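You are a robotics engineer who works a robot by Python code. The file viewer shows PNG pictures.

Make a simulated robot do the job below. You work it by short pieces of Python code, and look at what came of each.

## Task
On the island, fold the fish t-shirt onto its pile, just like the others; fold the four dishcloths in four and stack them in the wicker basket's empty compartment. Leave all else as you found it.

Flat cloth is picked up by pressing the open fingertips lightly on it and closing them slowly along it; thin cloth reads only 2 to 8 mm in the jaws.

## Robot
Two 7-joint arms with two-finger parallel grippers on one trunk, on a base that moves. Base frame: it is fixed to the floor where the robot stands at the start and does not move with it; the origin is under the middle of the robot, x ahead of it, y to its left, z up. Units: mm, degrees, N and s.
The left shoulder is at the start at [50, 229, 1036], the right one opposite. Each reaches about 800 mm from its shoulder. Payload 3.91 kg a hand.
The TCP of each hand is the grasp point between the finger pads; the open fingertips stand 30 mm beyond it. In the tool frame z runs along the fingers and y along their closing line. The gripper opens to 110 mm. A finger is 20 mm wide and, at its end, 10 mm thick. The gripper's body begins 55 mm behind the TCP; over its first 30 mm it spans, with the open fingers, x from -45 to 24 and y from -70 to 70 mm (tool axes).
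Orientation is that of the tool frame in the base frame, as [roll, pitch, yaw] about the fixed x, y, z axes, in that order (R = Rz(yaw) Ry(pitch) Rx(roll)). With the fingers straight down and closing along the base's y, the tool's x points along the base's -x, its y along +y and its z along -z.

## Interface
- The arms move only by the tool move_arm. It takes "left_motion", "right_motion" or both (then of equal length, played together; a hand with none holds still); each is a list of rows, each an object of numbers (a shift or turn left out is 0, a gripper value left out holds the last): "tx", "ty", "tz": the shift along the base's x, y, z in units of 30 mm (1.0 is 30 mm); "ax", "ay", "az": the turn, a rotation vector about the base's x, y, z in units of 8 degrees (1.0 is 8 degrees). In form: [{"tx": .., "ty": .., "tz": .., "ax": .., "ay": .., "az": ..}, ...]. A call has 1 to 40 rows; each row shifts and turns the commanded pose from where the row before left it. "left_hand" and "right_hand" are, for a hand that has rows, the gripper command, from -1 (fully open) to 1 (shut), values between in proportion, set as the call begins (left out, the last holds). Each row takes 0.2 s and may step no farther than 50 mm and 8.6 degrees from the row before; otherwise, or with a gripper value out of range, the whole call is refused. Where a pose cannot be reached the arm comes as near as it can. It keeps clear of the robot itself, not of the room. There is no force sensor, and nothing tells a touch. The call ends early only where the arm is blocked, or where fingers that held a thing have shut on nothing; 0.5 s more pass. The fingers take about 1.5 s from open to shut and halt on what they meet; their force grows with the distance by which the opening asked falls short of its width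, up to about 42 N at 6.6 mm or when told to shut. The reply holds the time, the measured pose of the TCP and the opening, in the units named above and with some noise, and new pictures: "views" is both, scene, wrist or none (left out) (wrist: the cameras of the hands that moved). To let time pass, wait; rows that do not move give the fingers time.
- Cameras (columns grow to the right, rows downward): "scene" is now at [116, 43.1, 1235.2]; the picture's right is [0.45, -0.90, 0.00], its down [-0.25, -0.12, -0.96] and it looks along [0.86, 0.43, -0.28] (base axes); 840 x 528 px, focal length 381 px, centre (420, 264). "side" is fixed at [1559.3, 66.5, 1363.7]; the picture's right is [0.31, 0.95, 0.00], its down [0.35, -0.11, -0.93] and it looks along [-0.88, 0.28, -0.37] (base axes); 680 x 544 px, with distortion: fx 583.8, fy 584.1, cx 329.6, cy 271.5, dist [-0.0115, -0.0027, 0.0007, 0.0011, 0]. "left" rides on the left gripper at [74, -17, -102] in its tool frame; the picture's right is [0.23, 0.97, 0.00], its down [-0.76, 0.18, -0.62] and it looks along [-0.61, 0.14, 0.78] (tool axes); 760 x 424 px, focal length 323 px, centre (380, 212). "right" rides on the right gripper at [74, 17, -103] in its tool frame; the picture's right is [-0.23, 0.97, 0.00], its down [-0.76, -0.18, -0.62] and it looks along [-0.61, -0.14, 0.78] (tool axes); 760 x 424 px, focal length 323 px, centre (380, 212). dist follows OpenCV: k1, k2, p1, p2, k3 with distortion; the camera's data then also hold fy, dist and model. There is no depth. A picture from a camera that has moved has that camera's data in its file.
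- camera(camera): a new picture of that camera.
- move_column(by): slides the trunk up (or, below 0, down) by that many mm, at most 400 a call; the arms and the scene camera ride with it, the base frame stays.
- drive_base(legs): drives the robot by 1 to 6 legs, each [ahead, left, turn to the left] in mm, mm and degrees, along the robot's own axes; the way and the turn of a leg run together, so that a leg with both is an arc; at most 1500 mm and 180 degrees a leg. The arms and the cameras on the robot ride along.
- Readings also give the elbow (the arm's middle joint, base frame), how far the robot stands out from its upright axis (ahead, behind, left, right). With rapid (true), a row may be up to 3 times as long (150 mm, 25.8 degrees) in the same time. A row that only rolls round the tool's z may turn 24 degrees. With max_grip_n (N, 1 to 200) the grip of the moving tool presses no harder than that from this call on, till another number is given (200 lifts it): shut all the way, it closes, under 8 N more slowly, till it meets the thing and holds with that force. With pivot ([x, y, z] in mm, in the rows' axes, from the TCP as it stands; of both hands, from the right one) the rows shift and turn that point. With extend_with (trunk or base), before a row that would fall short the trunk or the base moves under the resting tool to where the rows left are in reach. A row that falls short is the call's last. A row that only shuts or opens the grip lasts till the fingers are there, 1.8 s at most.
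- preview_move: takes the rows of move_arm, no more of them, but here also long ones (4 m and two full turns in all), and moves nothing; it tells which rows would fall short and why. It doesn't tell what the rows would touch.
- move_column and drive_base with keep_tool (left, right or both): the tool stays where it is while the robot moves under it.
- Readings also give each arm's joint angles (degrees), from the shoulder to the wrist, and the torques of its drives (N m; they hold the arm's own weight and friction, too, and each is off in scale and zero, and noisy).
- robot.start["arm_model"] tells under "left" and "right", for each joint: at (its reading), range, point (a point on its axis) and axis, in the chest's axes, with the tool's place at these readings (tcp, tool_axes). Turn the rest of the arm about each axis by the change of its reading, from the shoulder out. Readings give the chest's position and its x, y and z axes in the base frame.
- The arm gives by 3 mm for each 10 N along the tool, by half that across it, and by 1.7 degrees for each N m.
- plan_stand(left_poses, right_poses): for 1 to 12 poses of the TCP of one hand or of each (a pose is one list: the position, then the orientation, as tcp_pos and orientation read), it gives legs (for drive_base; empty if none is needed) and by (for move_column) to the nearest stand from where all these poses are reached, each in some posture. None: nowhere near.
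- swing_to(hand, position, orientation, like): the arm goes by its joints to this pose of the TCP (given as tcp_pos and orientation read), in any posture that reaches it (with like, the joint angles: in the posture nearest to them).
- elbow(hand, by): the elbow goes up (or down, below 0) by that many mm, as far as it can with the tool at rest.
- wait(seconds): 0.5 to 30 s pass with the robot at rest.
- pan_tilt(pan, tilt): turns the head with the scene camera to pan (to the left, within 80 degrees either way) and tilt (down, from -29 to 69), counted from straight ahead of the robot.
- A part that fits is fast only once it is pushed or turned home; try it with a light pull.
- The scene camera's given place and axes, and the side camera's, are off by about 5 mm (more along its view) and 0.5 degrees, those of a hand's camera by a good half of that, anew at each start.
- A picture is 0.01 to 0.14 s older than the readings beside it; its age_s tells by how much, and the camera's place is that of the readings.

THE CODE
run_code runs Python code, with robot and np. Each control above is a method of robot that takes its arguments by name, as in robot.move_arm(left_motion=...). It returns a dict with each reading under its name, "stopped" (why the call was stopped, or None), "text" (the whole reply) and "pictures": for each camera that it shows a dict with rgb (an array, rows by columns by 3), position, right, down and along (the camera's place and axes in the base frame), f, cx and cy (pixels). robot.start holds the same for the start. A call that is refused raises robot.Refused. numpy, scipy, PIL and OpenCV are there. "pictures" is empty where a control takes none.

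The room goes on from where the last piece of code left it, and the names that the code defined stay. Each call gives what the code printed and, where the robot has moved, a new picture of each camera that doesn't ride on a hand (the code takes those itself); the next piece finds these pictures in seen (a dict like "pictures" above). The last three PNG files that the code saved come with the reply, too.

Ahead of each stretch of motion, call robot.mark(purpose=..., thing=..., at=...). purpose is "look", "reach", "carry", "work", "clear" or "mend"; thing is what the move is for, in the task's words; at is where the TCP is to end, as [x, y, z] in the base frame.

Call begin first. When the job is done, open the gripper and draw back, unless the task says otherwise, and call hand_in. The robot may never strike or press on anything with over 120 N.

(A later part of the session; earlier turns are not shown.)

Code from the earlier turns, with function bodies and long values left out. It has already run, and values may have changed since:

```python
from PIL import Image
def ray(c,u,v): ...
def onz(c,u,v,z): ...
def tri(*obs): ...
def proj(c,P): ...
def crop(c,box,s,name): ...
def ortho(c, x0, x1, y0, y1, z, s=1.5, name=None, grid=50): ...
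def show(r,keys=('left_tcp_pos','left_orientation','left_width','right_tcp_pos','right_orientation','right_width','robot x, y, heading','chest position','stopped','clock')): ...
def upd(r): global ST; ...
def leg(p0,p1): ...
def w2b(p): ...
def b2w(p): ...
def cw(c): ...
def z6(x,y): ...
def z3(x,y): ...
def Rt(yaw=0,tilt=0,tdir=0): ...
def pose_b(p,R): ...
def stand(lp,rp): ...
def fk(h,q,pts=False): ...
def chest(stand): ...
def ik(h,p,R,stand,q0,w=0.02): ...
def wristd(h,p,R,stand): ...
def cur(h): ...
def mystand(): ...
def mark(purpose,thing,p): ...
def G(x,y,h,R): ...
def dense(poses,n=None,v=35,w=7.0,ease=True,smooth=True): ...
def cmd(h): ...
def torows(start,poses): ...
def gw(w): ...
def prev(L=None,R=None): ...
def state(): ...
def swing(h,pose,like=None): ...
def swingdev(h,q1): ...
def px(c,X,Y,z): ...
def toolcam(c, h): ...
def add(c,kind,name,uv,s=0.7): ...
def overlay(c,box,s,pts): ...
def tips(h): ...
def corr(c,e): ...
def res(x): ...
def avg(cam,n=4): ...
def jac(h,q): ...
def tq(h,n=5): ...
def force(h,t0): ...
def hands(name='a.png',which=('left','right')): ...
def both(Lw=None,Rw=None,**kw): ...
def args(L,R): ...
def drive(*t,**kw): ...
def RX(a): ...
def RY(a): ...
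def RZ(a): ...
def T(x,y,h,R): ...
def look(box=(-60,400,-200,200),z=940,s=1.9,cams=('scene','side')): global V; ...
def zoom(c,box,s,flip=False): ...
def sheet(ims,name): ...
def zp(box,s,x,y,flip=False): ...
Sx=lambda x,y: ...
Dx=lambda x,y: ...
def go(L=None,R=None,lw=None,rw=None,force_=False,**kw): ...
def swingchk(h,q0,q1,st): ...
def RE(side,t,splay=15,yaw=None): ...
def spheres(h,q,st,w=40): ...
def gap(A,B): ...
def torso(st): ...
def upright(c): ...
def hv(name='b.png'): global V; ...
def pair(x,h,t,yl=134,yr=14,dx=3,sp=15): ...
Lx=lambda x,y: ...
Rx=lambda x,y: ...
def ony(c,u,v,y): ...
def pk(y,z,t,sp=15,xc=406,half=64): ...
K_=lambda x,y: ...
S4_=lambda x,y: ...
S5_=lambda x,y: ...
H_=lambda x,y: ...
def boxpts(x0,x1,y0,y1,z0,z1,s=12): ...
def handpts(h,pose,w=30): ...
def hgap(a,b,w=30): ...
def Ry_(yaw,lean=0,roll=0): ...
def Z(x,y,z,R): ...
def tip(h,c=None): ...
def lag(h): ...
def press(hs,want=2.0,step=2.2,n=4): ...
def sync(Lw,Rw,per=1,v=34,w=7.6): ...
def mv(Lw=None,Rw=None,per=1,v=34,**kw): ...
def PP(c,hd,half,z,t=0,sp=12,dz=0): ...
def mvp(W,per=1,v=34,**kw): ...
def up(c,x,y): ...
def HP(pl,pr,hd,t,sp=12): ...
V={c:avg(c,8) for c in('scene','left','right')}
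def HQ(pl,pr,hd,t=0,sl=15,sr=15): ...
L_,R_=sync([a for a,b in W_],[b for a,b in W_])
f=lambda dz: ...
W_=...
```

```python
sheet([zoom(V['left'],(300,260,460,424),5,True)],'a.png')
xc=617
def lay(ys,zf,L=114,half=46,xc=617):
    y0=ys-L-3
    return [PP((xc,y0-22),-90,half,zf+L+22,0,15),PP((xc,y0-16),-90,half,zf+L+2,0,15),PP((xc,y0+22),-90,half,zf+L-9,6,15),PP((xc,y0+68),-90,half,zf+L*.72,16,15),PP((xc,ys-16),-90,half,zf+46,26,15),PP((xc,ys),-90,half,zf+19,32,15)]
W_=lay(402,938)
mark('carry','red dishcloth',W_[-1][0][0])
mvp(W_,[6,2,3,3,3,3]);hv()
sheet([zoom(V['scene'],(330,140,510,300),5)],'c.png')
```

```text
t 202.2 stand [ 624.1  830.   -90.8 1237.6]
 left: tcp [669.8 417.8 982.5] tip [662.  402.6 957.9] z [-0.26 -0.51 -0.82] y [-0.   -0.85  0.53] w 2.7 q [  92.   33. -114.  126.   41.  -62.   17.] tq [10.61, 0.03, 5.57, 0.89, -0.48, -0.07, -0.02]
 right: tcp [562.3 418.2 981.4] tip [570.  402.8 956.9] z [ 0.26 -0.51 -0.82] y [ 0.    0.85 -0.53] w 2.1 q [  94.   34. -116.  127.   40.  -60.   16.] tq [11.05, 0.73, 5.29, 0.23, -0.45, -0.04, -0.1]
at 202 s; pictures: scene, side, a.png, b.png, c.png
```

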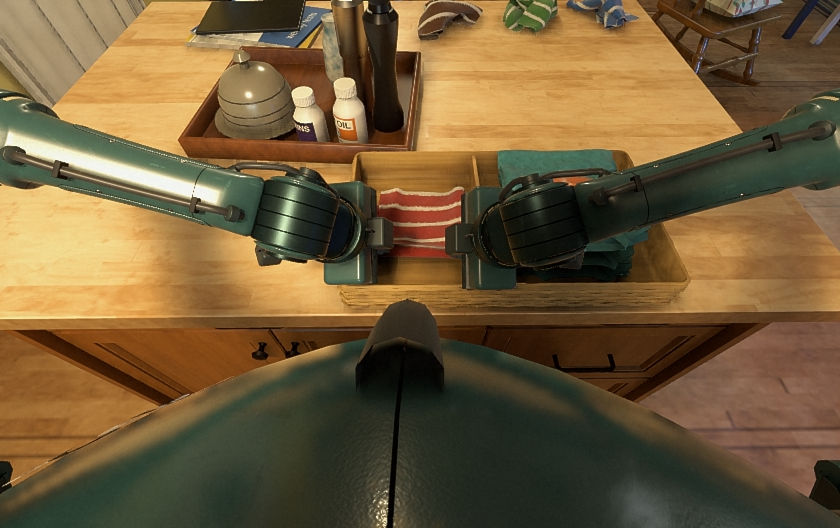

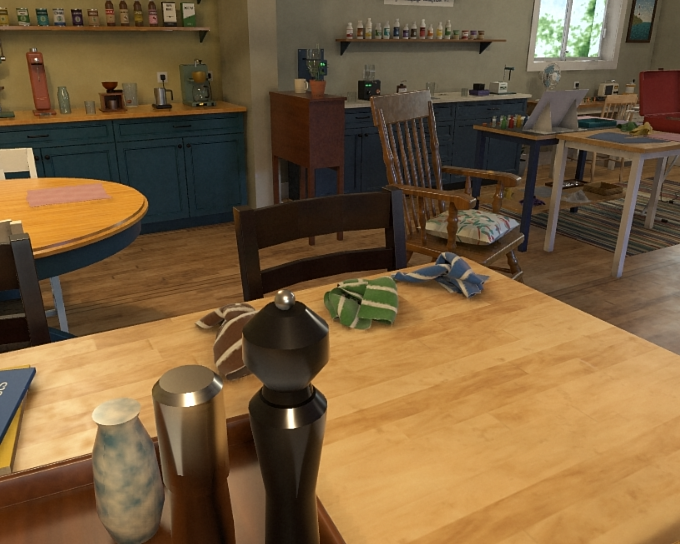

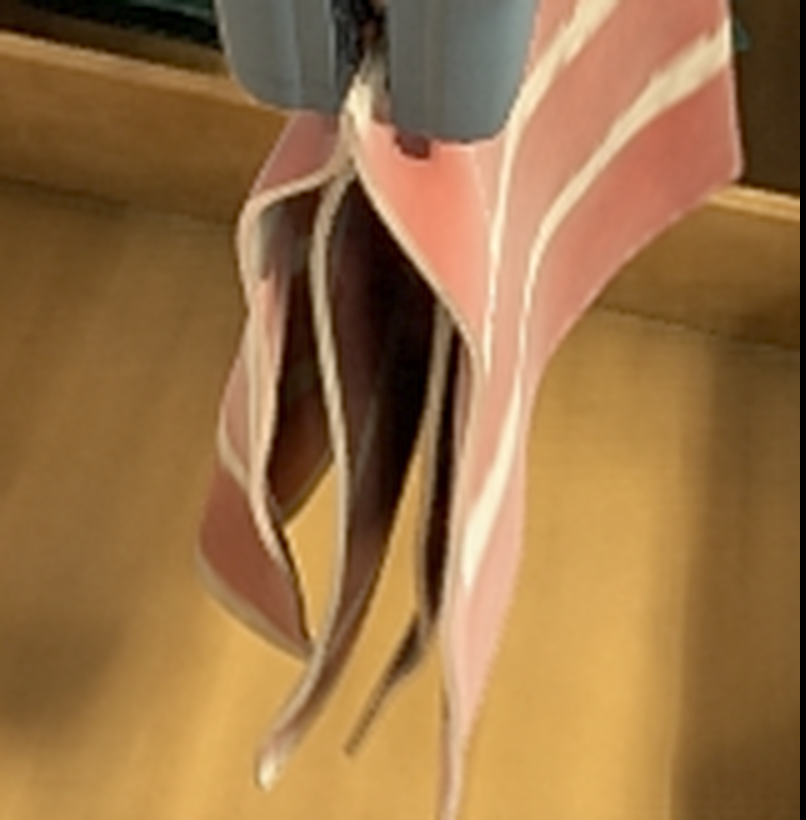

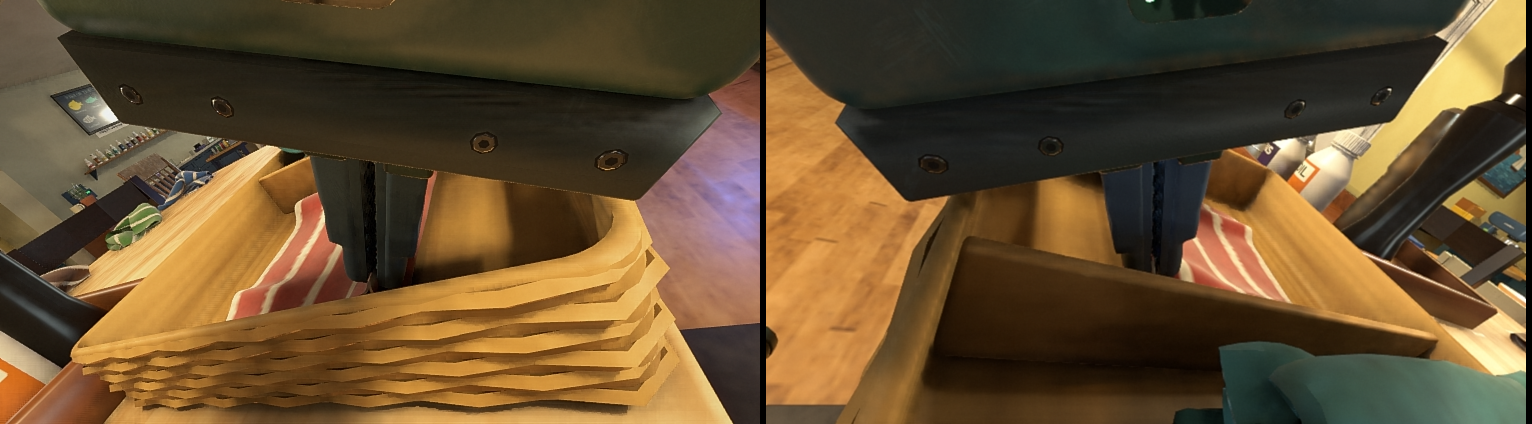

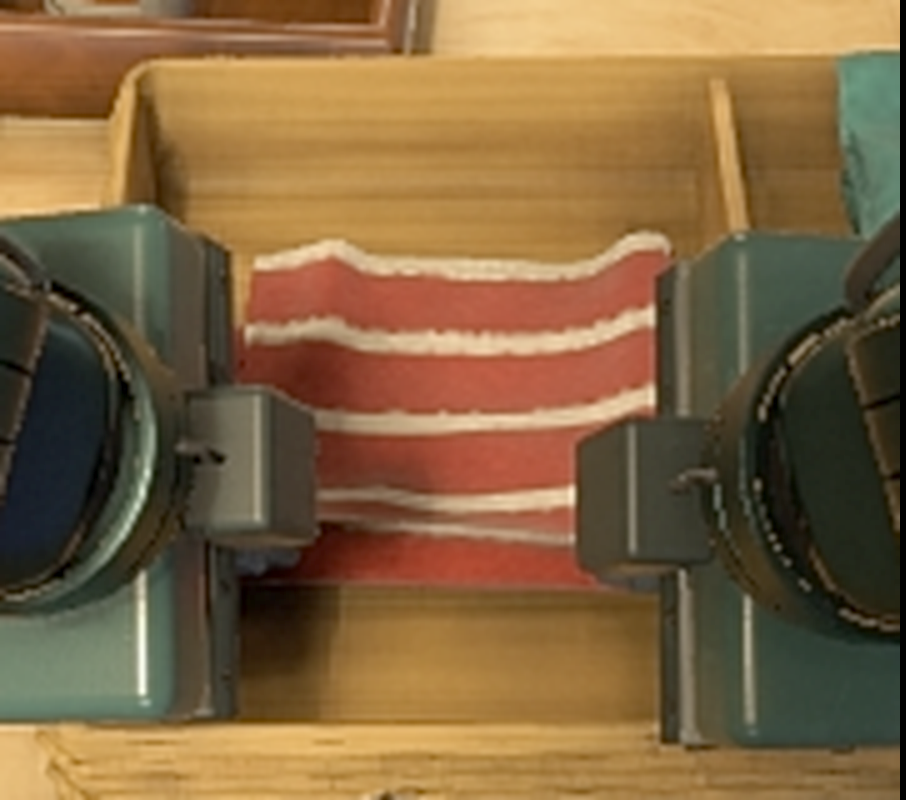

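```python
def letgo(ys,zf,xc=617,half=46):
    return [PP((xc,ys+1),-90,half,zf+19,32,15),PP((xc,ys+18),-90,half,zf+20,28,15),PP((xc,ys+26),-90,half+2,zf+55,20,15),PP((xc,ys+20),-90,half+35,zf+125,10,14),PP((xc,ys),-90,half+85,zf+175,5,12)]
W_=letgo(402,938);mark('clear','red dishcloth',W_[-1][0][0])
mvp(W_,[1,3,2,3,3],lw=22,rw=22);hv()
sheet([zoom(V['scene'],(330,140,510,300),5),ortho(V['scene'],510,730,220,500,948,3.2,None,20)],'a.png')
```

```text
t 205.1 stand [ 623.9  830.   -90.8 1234.9]
 left: tcp [ 753.6  404.9 1143.2] tip [ 747.3  402.3 1114. ] z [-0.21 -0.09 -0.97] y [-0.   -1.    0.09] w 21.8 q [ 113.   46. -100.  112.  108.  -77.  -25.] tq [11.19, -1.03, 6.32, -1.16, -0.02, 0.12, 0.04]
 right: tcp [ 479.   405.7 1142.9] tip [ 485.4  403.2 1113.7] z [ 0.21 -0.08 -0.97] y [ 0.    1.   -0.09] w 22.1 q [ 115.   46. -103.  112.  109.  -76.  -28.] tq [11.02, -1.47, 5.94, -1.89, -0.14, 0.11, -0.04]
at 205 s; pictures: scene, side, b.png, a.png
```

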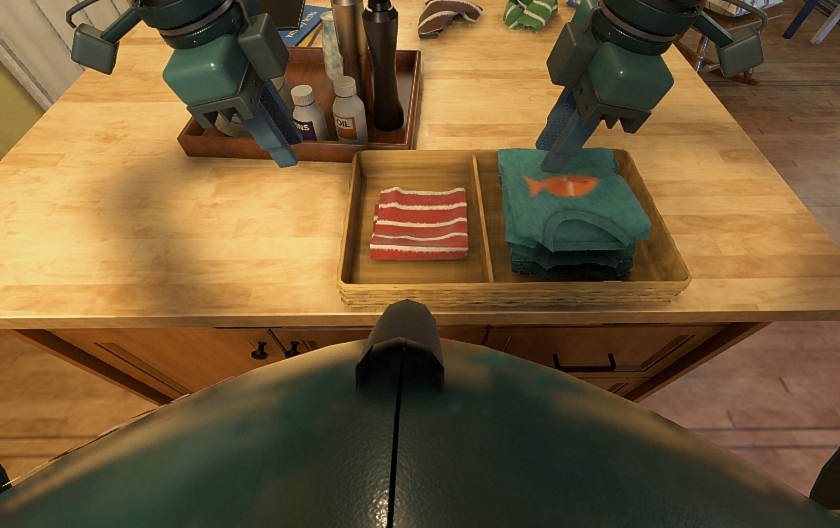

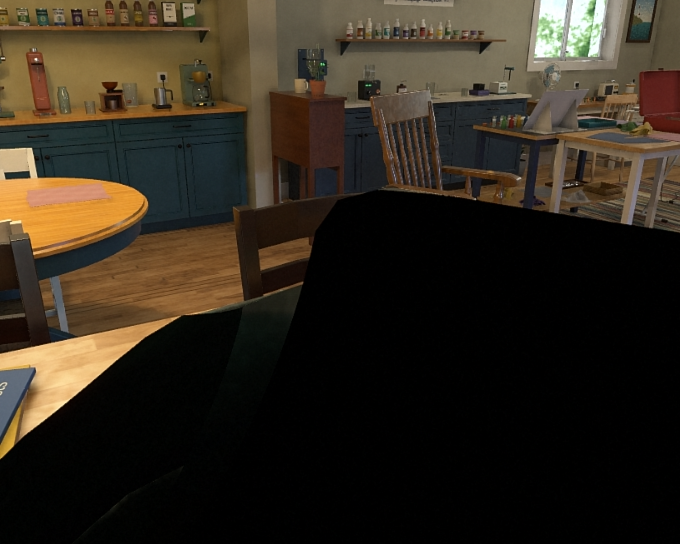

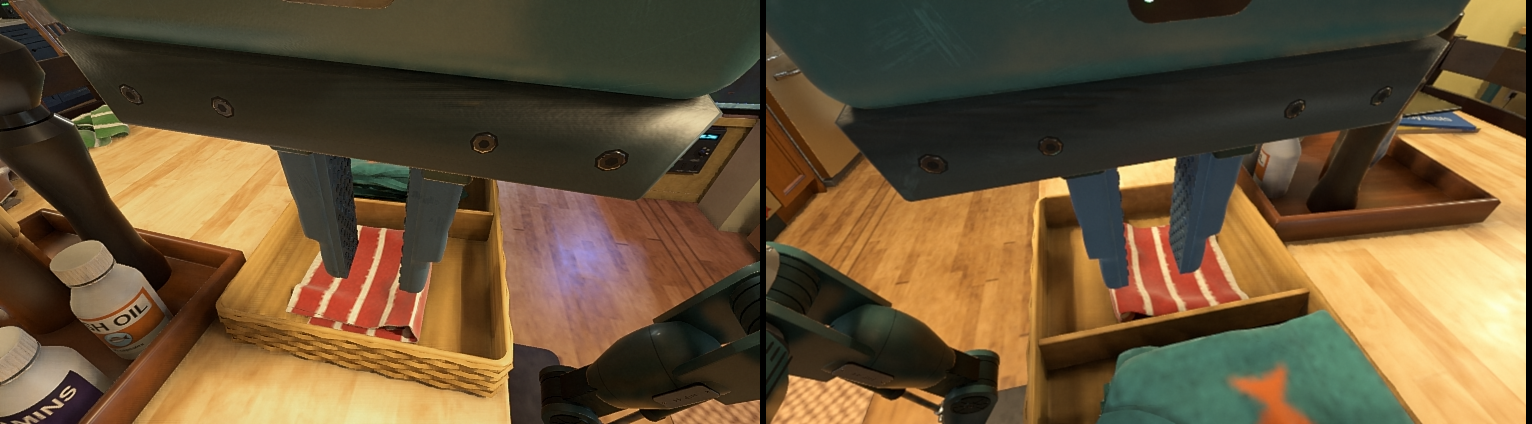

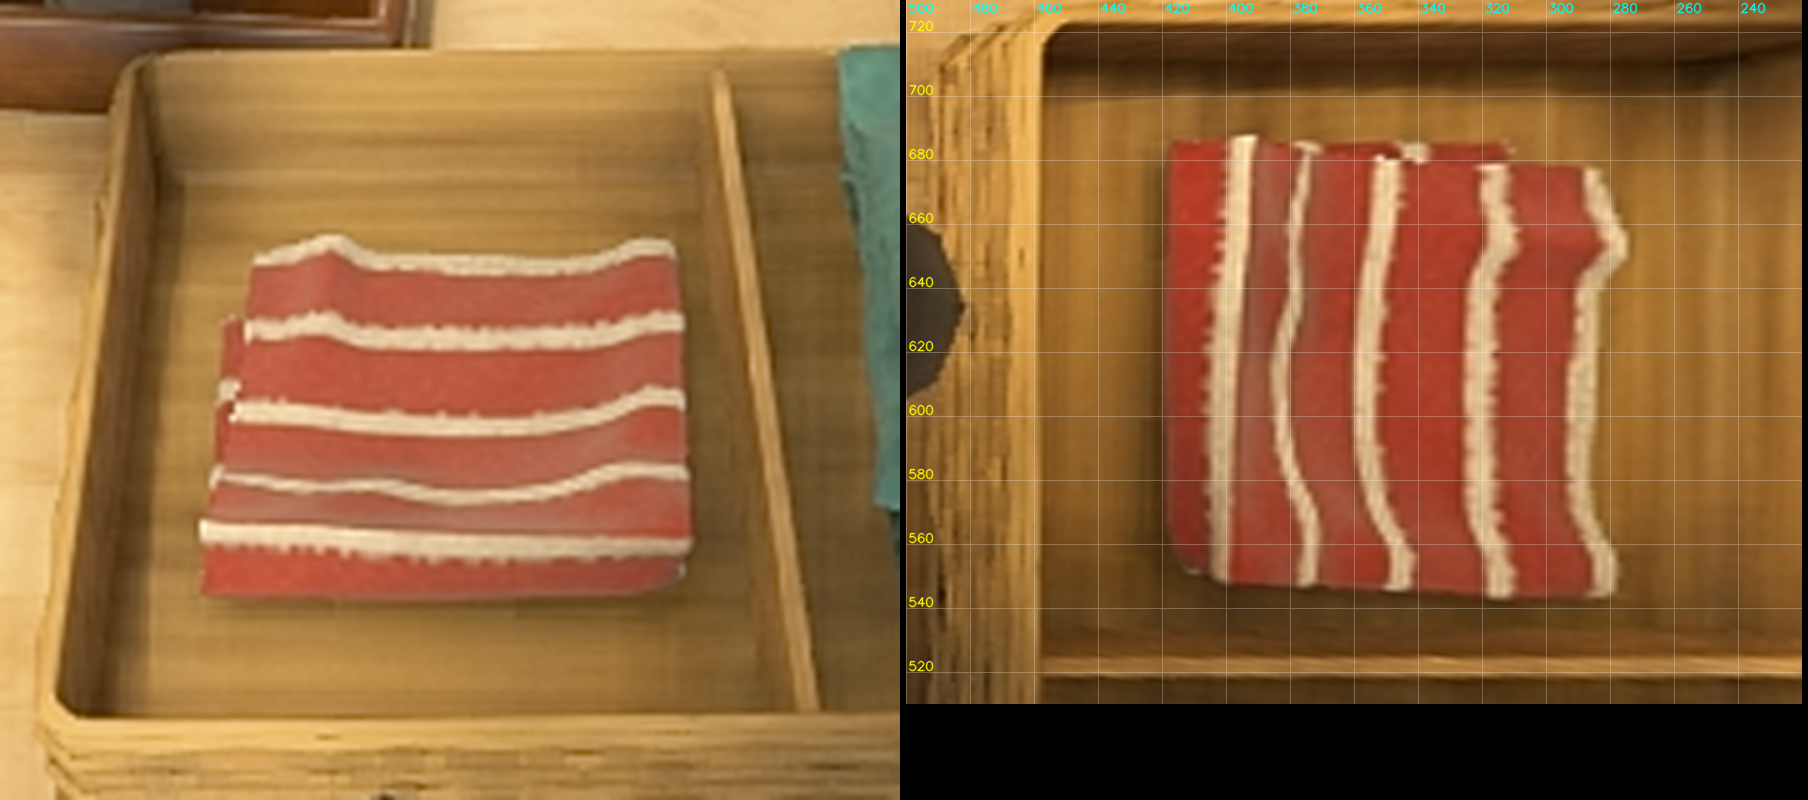

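```python
names=['ray','onz','tri','proj','ortho','crop','zoom','zp','up','sheet','avg','corr','look','hv','state','mystand','cur','cmd','tip','lag','press','mark','drive','upd','swing','ik','wristd','hgap','Rt','RX','RY','RZ','Ry_','RE','Z','T','PP','HP','HQ','go','sync','both','mv','mvp','prev','lay','letgo']
hv()
print(mystand()); state()
Image.fromarray(V['scene']['rgb']).save('a.png')
sd=avg('side',8)
Image.fromarray(sd['rgb']).resize((1360,1088),Image.LANCZOS).save('c.png')
```

```text
(np.float64(623.9), np.float64(830.0), -90.8, np.float64(1234.9))
 left: tcp [ 753.6  404.9 1143.2] tip [ 747.3  402.3 1114. ] z [-0.21 -0.09 -0.97] y [-0.   -1.    0.09] w 21.8 q [ 113.   46. -100.  112.  108.  -77.  -25.] tq [11.19, -1.03, 6.32, -1.16, -0.02, 0.12, 0.04]
 right: tcp [ 479.   405.7 1142.9] tip [ 485.4  403.2 1113.7] z [ 0.21 -0.08 -0.97] y [ 0.    1.   -0.09] w 22.1 q [ 115.   46. -103.  112.  109.  -76.  -28.] tq [11.02, -1.47, 5.94, -1.89, -0.14, 0.11, -0.04]
at 205 s; pictures: b.png, a.png, c.png
```

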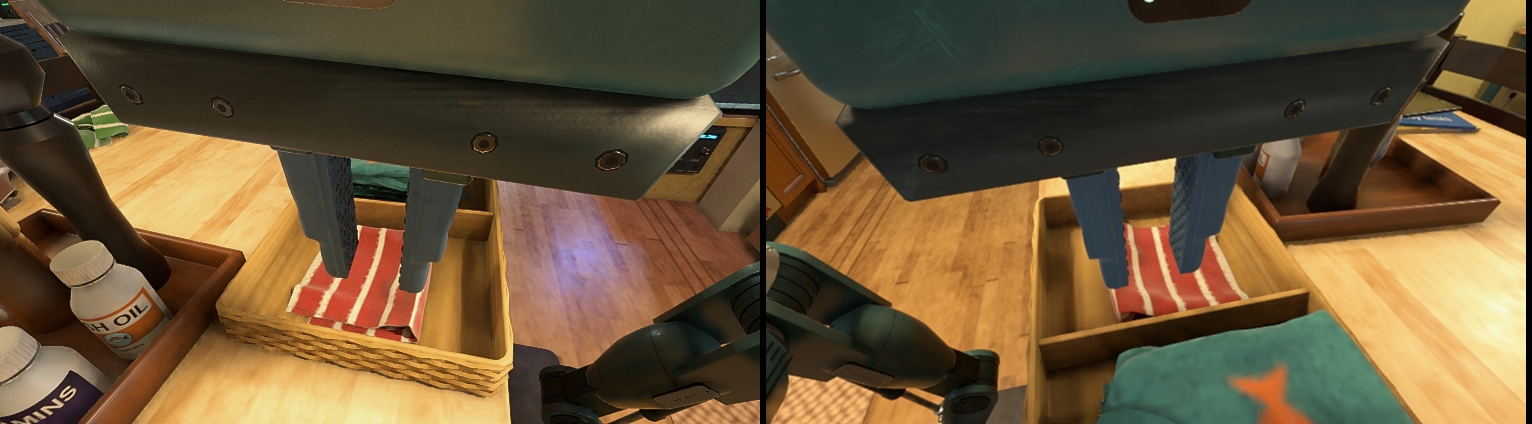

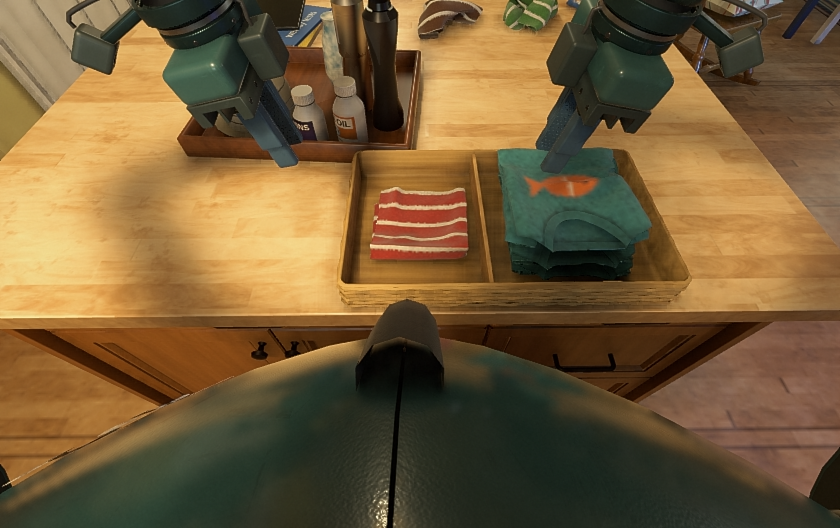

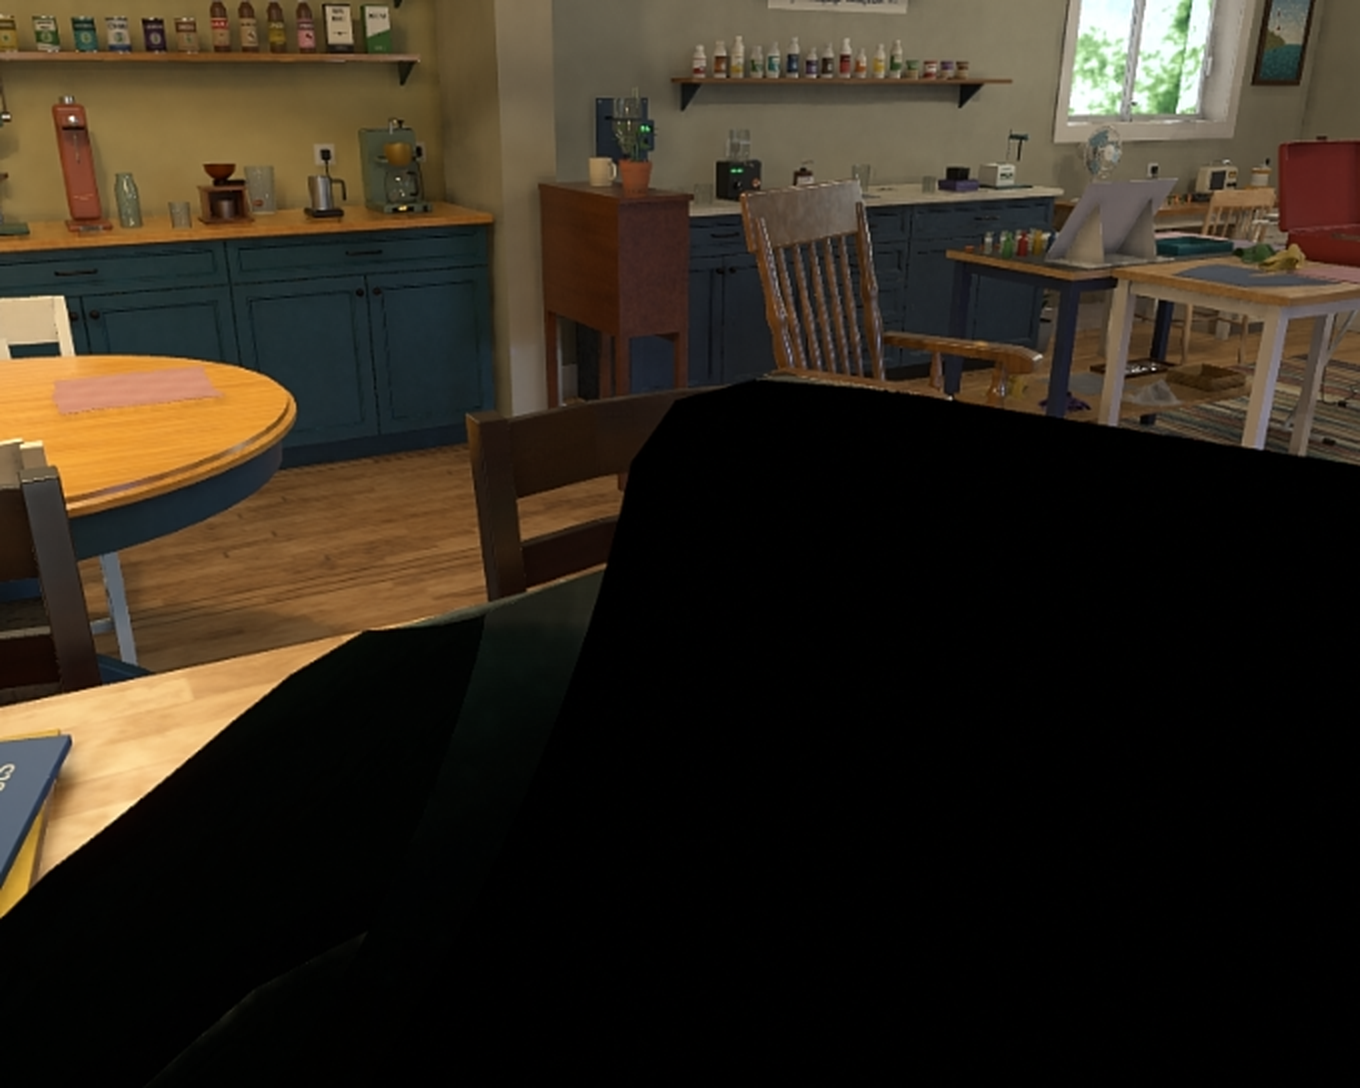

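```python
sheet([zoom(V['left'],(260,210,460,360),4,True),zoom(V['right'],(320,200,520,350),4,True)],'b.png')
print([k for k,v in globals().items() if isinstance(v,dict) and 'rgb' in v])
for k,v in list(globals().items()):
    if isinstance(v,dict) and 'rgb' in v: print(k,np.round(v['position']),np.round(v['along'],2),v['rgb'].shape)
```

```text
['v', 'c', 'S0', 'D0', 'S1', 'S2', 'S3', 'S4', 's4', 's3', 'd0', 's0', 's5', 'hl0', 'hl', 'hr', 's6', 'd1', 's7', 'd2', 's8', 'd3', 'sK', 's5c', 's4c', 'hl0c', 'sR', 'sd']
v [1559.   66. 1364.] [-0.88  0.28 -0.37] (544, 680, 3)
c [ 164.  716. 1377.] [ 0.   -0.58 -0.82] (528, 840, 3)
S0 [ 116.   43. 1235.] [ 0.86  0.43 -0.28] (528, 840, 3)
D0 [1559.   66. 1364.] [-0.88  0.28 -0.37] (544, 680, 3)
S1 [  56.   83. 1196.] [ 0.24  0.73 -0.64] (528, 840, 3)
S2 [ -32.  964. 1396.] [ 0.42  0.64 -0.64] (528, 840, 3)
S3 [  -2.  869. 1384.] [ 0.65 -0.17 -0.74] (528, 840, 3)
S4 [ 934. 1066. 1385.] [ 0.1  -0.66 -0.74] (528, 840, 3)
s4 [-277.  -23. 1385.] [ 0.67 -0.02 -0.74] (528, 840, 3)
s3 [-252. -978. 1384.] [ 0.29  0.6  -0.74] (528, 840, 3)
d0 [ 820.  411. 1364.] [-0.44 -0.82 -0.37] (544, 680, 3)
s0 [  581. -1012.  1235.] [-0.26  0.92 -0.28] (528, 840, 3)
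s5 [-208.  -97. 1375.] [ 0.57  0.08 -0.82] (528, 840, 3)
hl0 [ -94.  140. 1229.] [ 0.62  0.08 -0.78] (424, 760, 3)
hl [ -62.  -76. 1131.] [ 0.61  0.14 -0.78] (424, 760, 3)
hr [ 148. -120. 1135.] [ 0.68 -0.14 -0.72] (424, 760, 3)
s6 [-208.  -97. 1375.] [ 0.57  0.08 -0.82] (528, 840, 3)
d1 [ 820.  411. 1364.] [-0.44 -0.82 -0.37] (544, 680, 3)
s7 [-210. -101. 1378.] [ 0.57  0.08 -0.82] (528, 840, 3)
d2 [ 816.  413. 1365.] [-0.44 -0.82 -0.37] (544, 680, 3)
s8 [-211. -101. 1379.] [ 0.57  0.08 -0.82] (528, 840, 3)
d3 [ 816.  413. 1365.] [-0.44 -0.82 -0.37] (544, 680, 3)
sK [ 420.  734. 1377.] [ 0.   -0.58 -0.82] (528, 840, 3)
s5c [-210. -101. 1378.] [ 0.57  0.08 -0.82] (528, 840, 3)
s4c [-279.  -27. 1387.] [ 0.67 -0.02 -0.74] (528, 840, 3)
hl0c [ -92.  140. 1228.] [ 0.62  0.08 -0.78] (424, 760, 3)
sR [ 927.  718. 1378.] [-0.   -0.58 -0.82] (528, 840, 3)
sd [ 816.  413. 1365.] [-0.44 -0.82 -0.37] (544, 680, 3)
at 205 s; pictures: b.png
```

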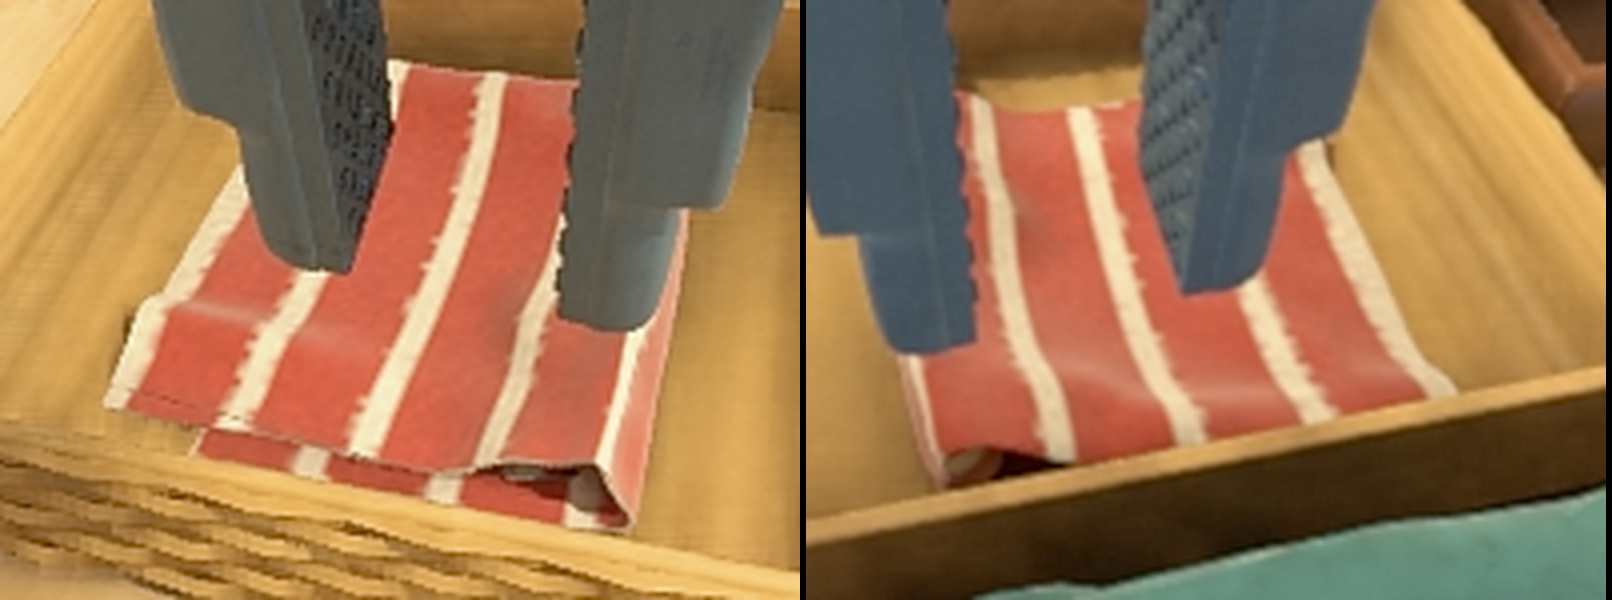

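```python
sc=avg('scene',8);hlv=avg('left',8);hrv=avg('right',8)
bx=(355,175,485,275)
sheet([zoom(sc,bx,7),zoom(hlv,(270,270,440,350),5,True)],'b.png')
```

```text
at 205 s; pictures: b.png
```

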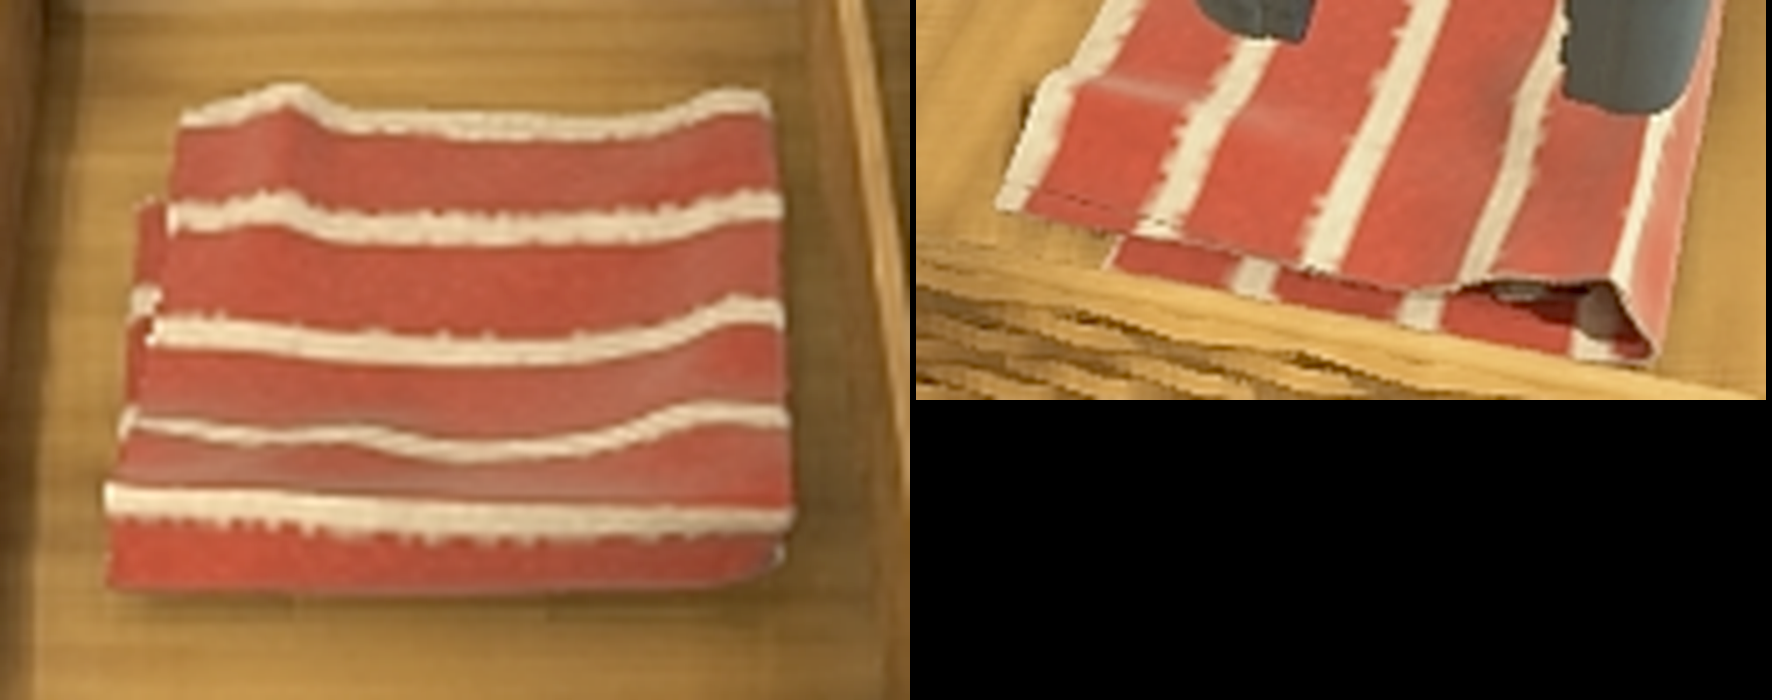

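```python
b2=(270,270,440,350)
def S(x,y): return (sc,*zp(bx,7,x,y))
def Lh(x,y): return (hlv,*zp(b2,5,x-916,y,True))
print('top corner',tri(S(181,112),Lh(997,208)))
print('bottom corner',tri(S(138,205),Lh(1102,267)))
print('ridge',tri(S(106,490),Lh(1617,281)))
print('spine low',tri(S(106,587),Lh(1655,357)))
print('stripe2',tri(S(168,218),Lh(1158,236)))
print('stripe3',tri(S(150,333),Lh(1320,268)))
print('stripe4',tri(S(128,420),Lh(1470,285)))
print('bot stripe',tri(S(132,303),Lh(1255,298)))
```

```text
top corner (array([678.5, 280.8, 943.8]), [1.3, 1.3])
bottom corner (array([686.6, 307.4, 942.2]), [0.6, 0.6])
ridge (array([685. , 409.1, 967.8]), [1.3, 1.3])
spine low (array([686.5, 417.1, 947.2]), [0.9, 0.9])
stripe2 (array([679.5, 316.7, 946.4]), [1.5, 1.5])
stripe3 (array([681.3, 351.3, 948.1]), [1.1, 1.1])
stripe4 (array([683.6, 381.7, 955.7]), [1.4, 1.4])
bot stripe (array([686.7, 338.9, 943.2]), [1.7, 1.7])
at 205 s; pictures: none, as the robot has not moved
```

```python
Image.fromarray(np.hstack([ortho(c_,520,720,260,460,966,2.6,None,20) for c_ in (hlv,hrv,sc)])).save('a.png')
print(hgap(*PP((617,405),-90,46,951,12,15),34))
```

```text
49
at 205 s; pictures: a.png
```

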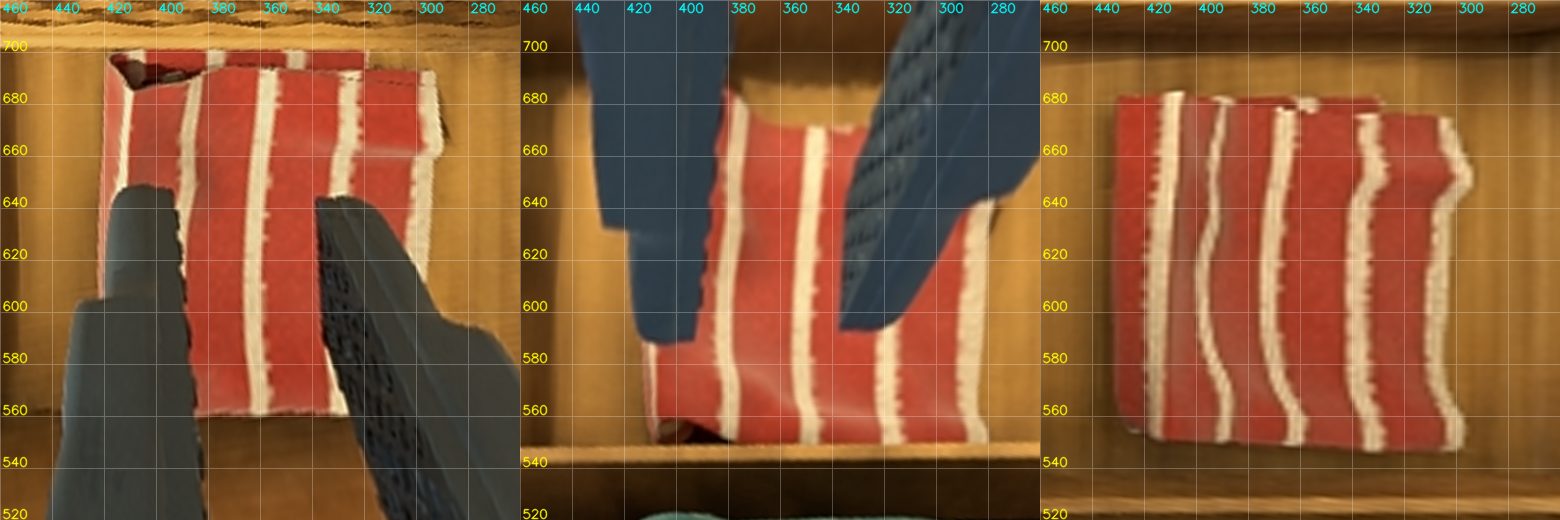

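```python
mark('mend','red dishcloth',(663,404,980))
W=[HQ((690,408,1040),(545,404,1040),-90,10,15,15),HQ((665,408,985),(573,404,985),-90,12,15,15),HQ((664,404,952),(573,400,952),-90,12,15,15)]
mvp(W,[3,3,3],lw=36,rw=36)
go(lw=0,rw=0)
hv()
sheet([zoom(V['scene'],(335,150,505,290),4),upright(V['left'])],'a.png')
```

```text
t 207.5 stand [ 624.2  830.1  -90.8 1235.6]
 left: tcp [670.8 410.2 980.7] tip [663.  404.2 952.4] z [-0.26 -0.2  -0.94] y [ 0.   -0.98  0.21] w 35.7 q [  96.   32. -112.  115.   76.  -55.   -4.] tq [11.53, -0.52, 6.16, 0.58, -0.16, 0.21, 0.07]
 right: tcp [564.7 406.3 980.6] tip [572.4 400.3 952.2] z [ 0.26 -0.2  -0.95] y [ 0.    0.98 -0.21] w 36.1 q [  98.   32. -113.  114.   77.  -54.   -6.] tq [12.23, 0.28, 5.77, 0.09, -0.24, 0.14, -0.02]
t 209.6 stand [ 624.3  830.1  -90.8 1235.6]
 left: tcp [670.6 410.4 980.8] tip [662.8 404.4 952.5] z [-0.26 -0.2  -0.94] y [ 0.   -0.98  0.2 ] w 3.8 q [  96.   32. -112.  115.   76.  -55.   -4.] tq [11.47, -0.03, 6.0, 0.28, -0.14, 0.2, 0.05]
 right: tcp [564.9 406.2 980.8] tip [572.7 400.1 952.5] z [ 0.26 -0.2  -0.94] y [ 0.    0.98 -0.21] w 3.6 q [  98.   32. -113.  114.   77.  -53.   -6.] tq [11.52, 0.52, 5.3, -0.28, -0.19, 0.08, -0.04]
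at 210 s; pictures: scene, side, b.png, a.png
```

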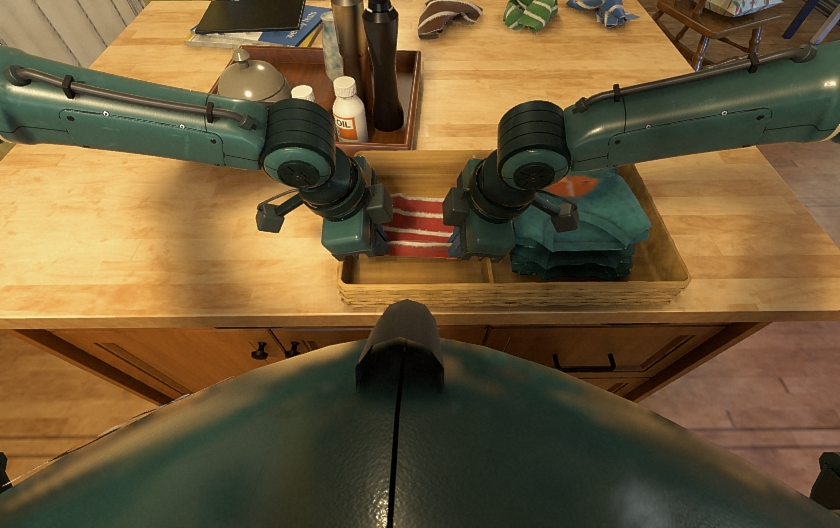

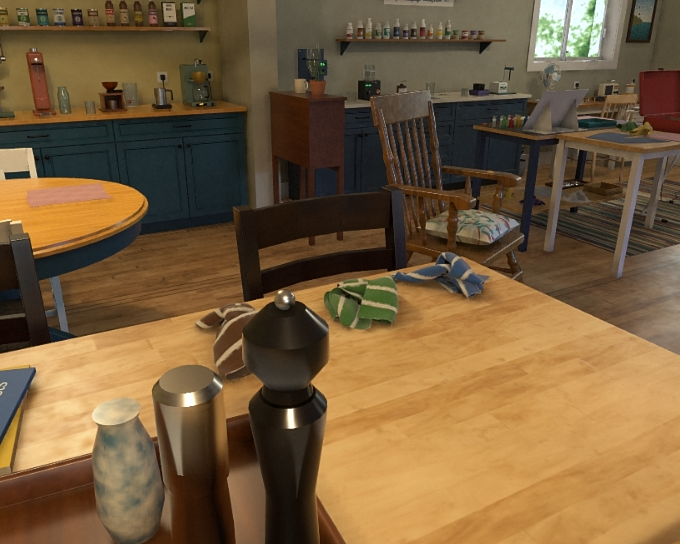

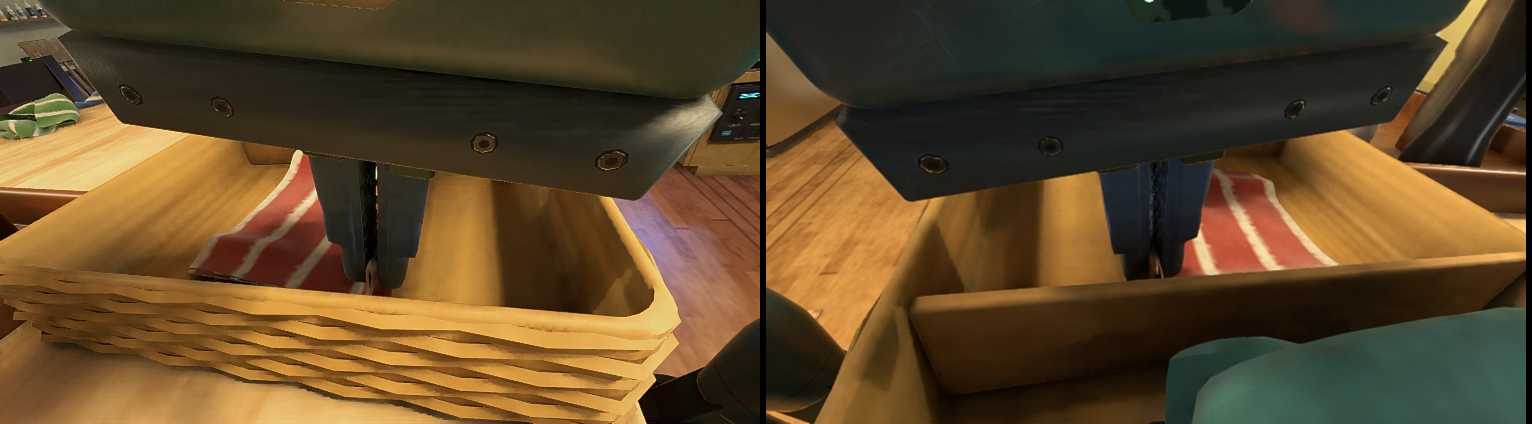

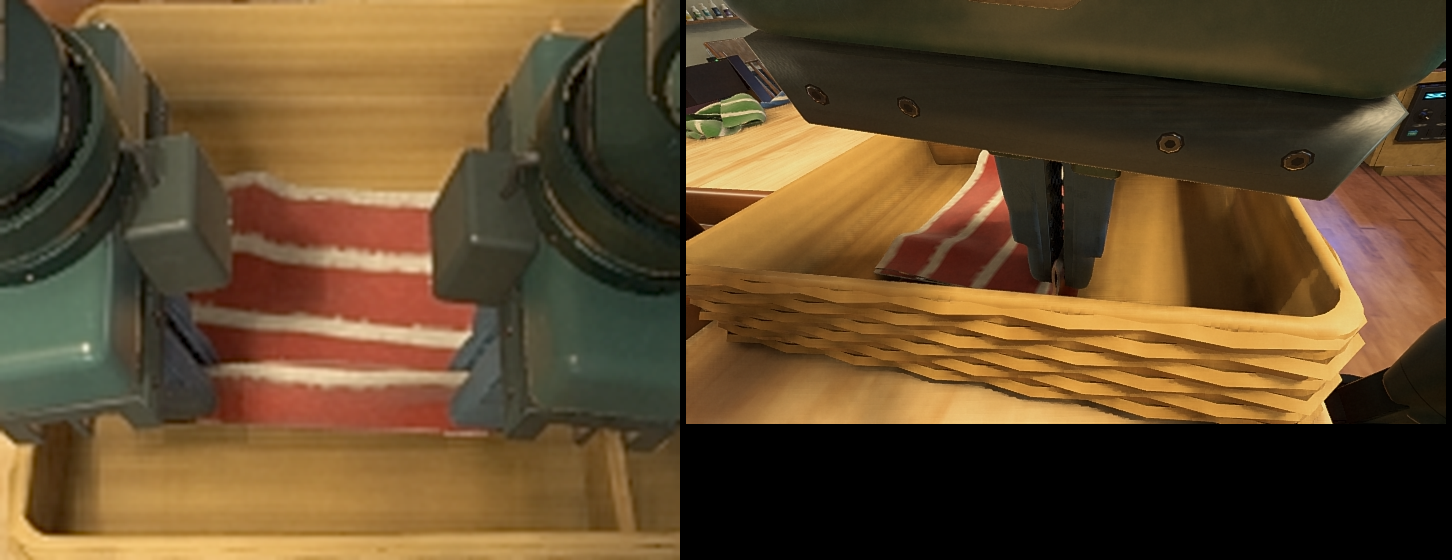

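```python
Image.fromarray(np.hstack([ortho(c_,520,720,260,460,945,2.0,None,20) for c_ in (sc,V['scene'],hlv,V['left'])])).save('a.png')
Image.fromarray(np.hstack([ortho(c_,520,720,260,460,945,2.0,None,20) for c_ in (hrv,V['right'])])).save('b.png')
```

```text
at 210 s; pictures: a.png, b.png
```

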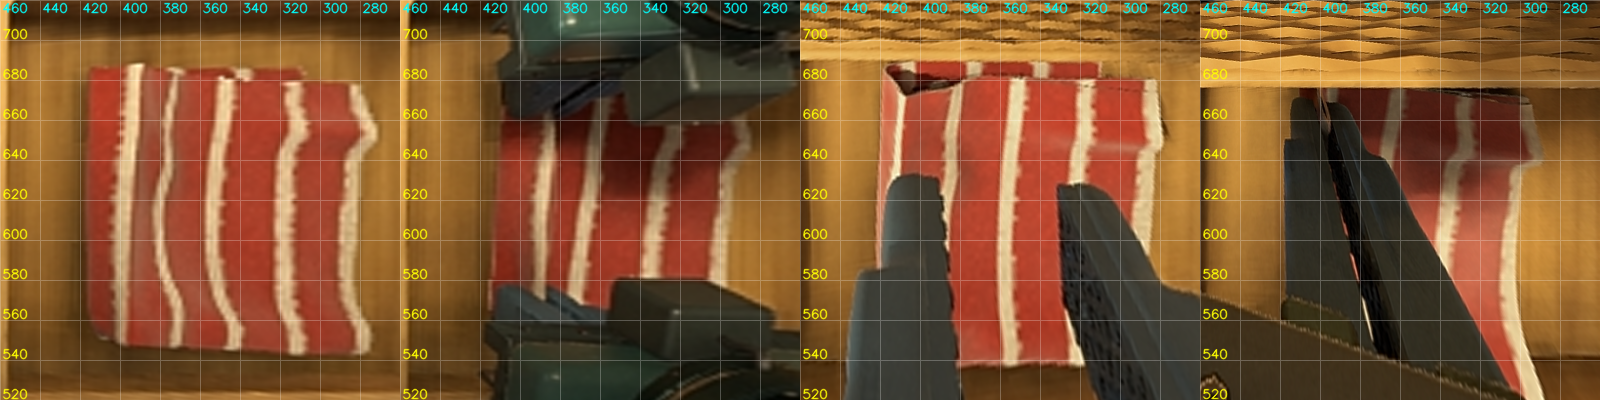

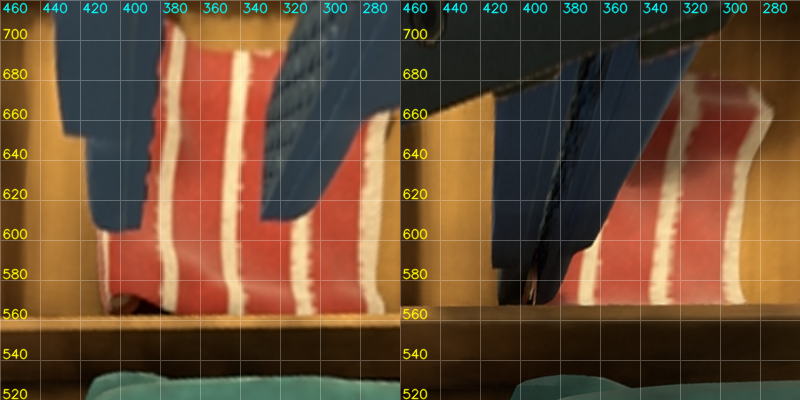

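```python
mark('mend','red dishcloth',(664,421,983))
mvp([HQ((664,421,955),(573,415,955),-90,18,15,15)],[3])
mark('clear','red dishcloth',(735,400,1150))
W=[HQ((664,425,957),(573,419,957),-90,18,15,15),HQ((665,432,968),(572,426,968),-90,16,15,15),HQ((667,434,1000),(570,430,1000),-90,14,15,15),PP((617,425),-90,80,1065,10,14),PP((617,405),-90,125,1115,5,12)]
mvp(W,[2,2,2,3,3],lw=20,rw=20)
hv()
sheet([zoom(V['scene'],bx,6),zoom(V['left'],(260,210,460,360),4,True)],'a.png')
```

```text
t 210.7 stand [ 624.2  830.1  -90.8 1236.9]
 left: tcp [670.7 430.1 983. ] tip [663.  421.1 955.5] z [-0.26 -0.3  -0.92] y [ 0.   -0.95  0.31] w 3.8 q [  96.   33. -113.  122.   63.  -57.    7.] tq [10.5, -0.53, 5.78, 0.39, -0.17, 0.17, -0.04]
 right: tcp [564.6 424.2 982.9] tip [572.3 415.3 955.3] z [ 0.26 -0.3  -0.92] y [ 0.    0.95 -0.31] w 3.6 q [  98.   33. -115.  121.   65.  -54.    5.] tq [11.14, 0.37, 5.49, -0.23, -0.29, 0.21, -0.11]
t 213.6 stand [ 624.1  830.   -90.8 1235.3]
 left: tcp [ 747.7  407.6 1144.8] tip [ 741.5  405.1 1115.6] z [-0.21 -0.08 -0.97] y [-0.   -1.    0.09] w 19.7 q [ 113.   45. -100.  113.  108.  -77.  -24.] tq [10.32, -1.81, 5.82, -1.15, -0.06, 0.27, 0.08]
 right: tcp [ 485.   408.1 1144.5] tip [ 491.2  405.4 1115.3] z [ 0.21 -0.09 -0.97] y [-0.    1.   -0.09] w 19.5 q [ 115.   46. -103.  112.  109.  -76.  -27.] tq [11.31, -1.16, 5.88, -1.81, -0.17, 0.16, 0.03]
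at 214 s; pictures: scene, side, b.png, a.png
```

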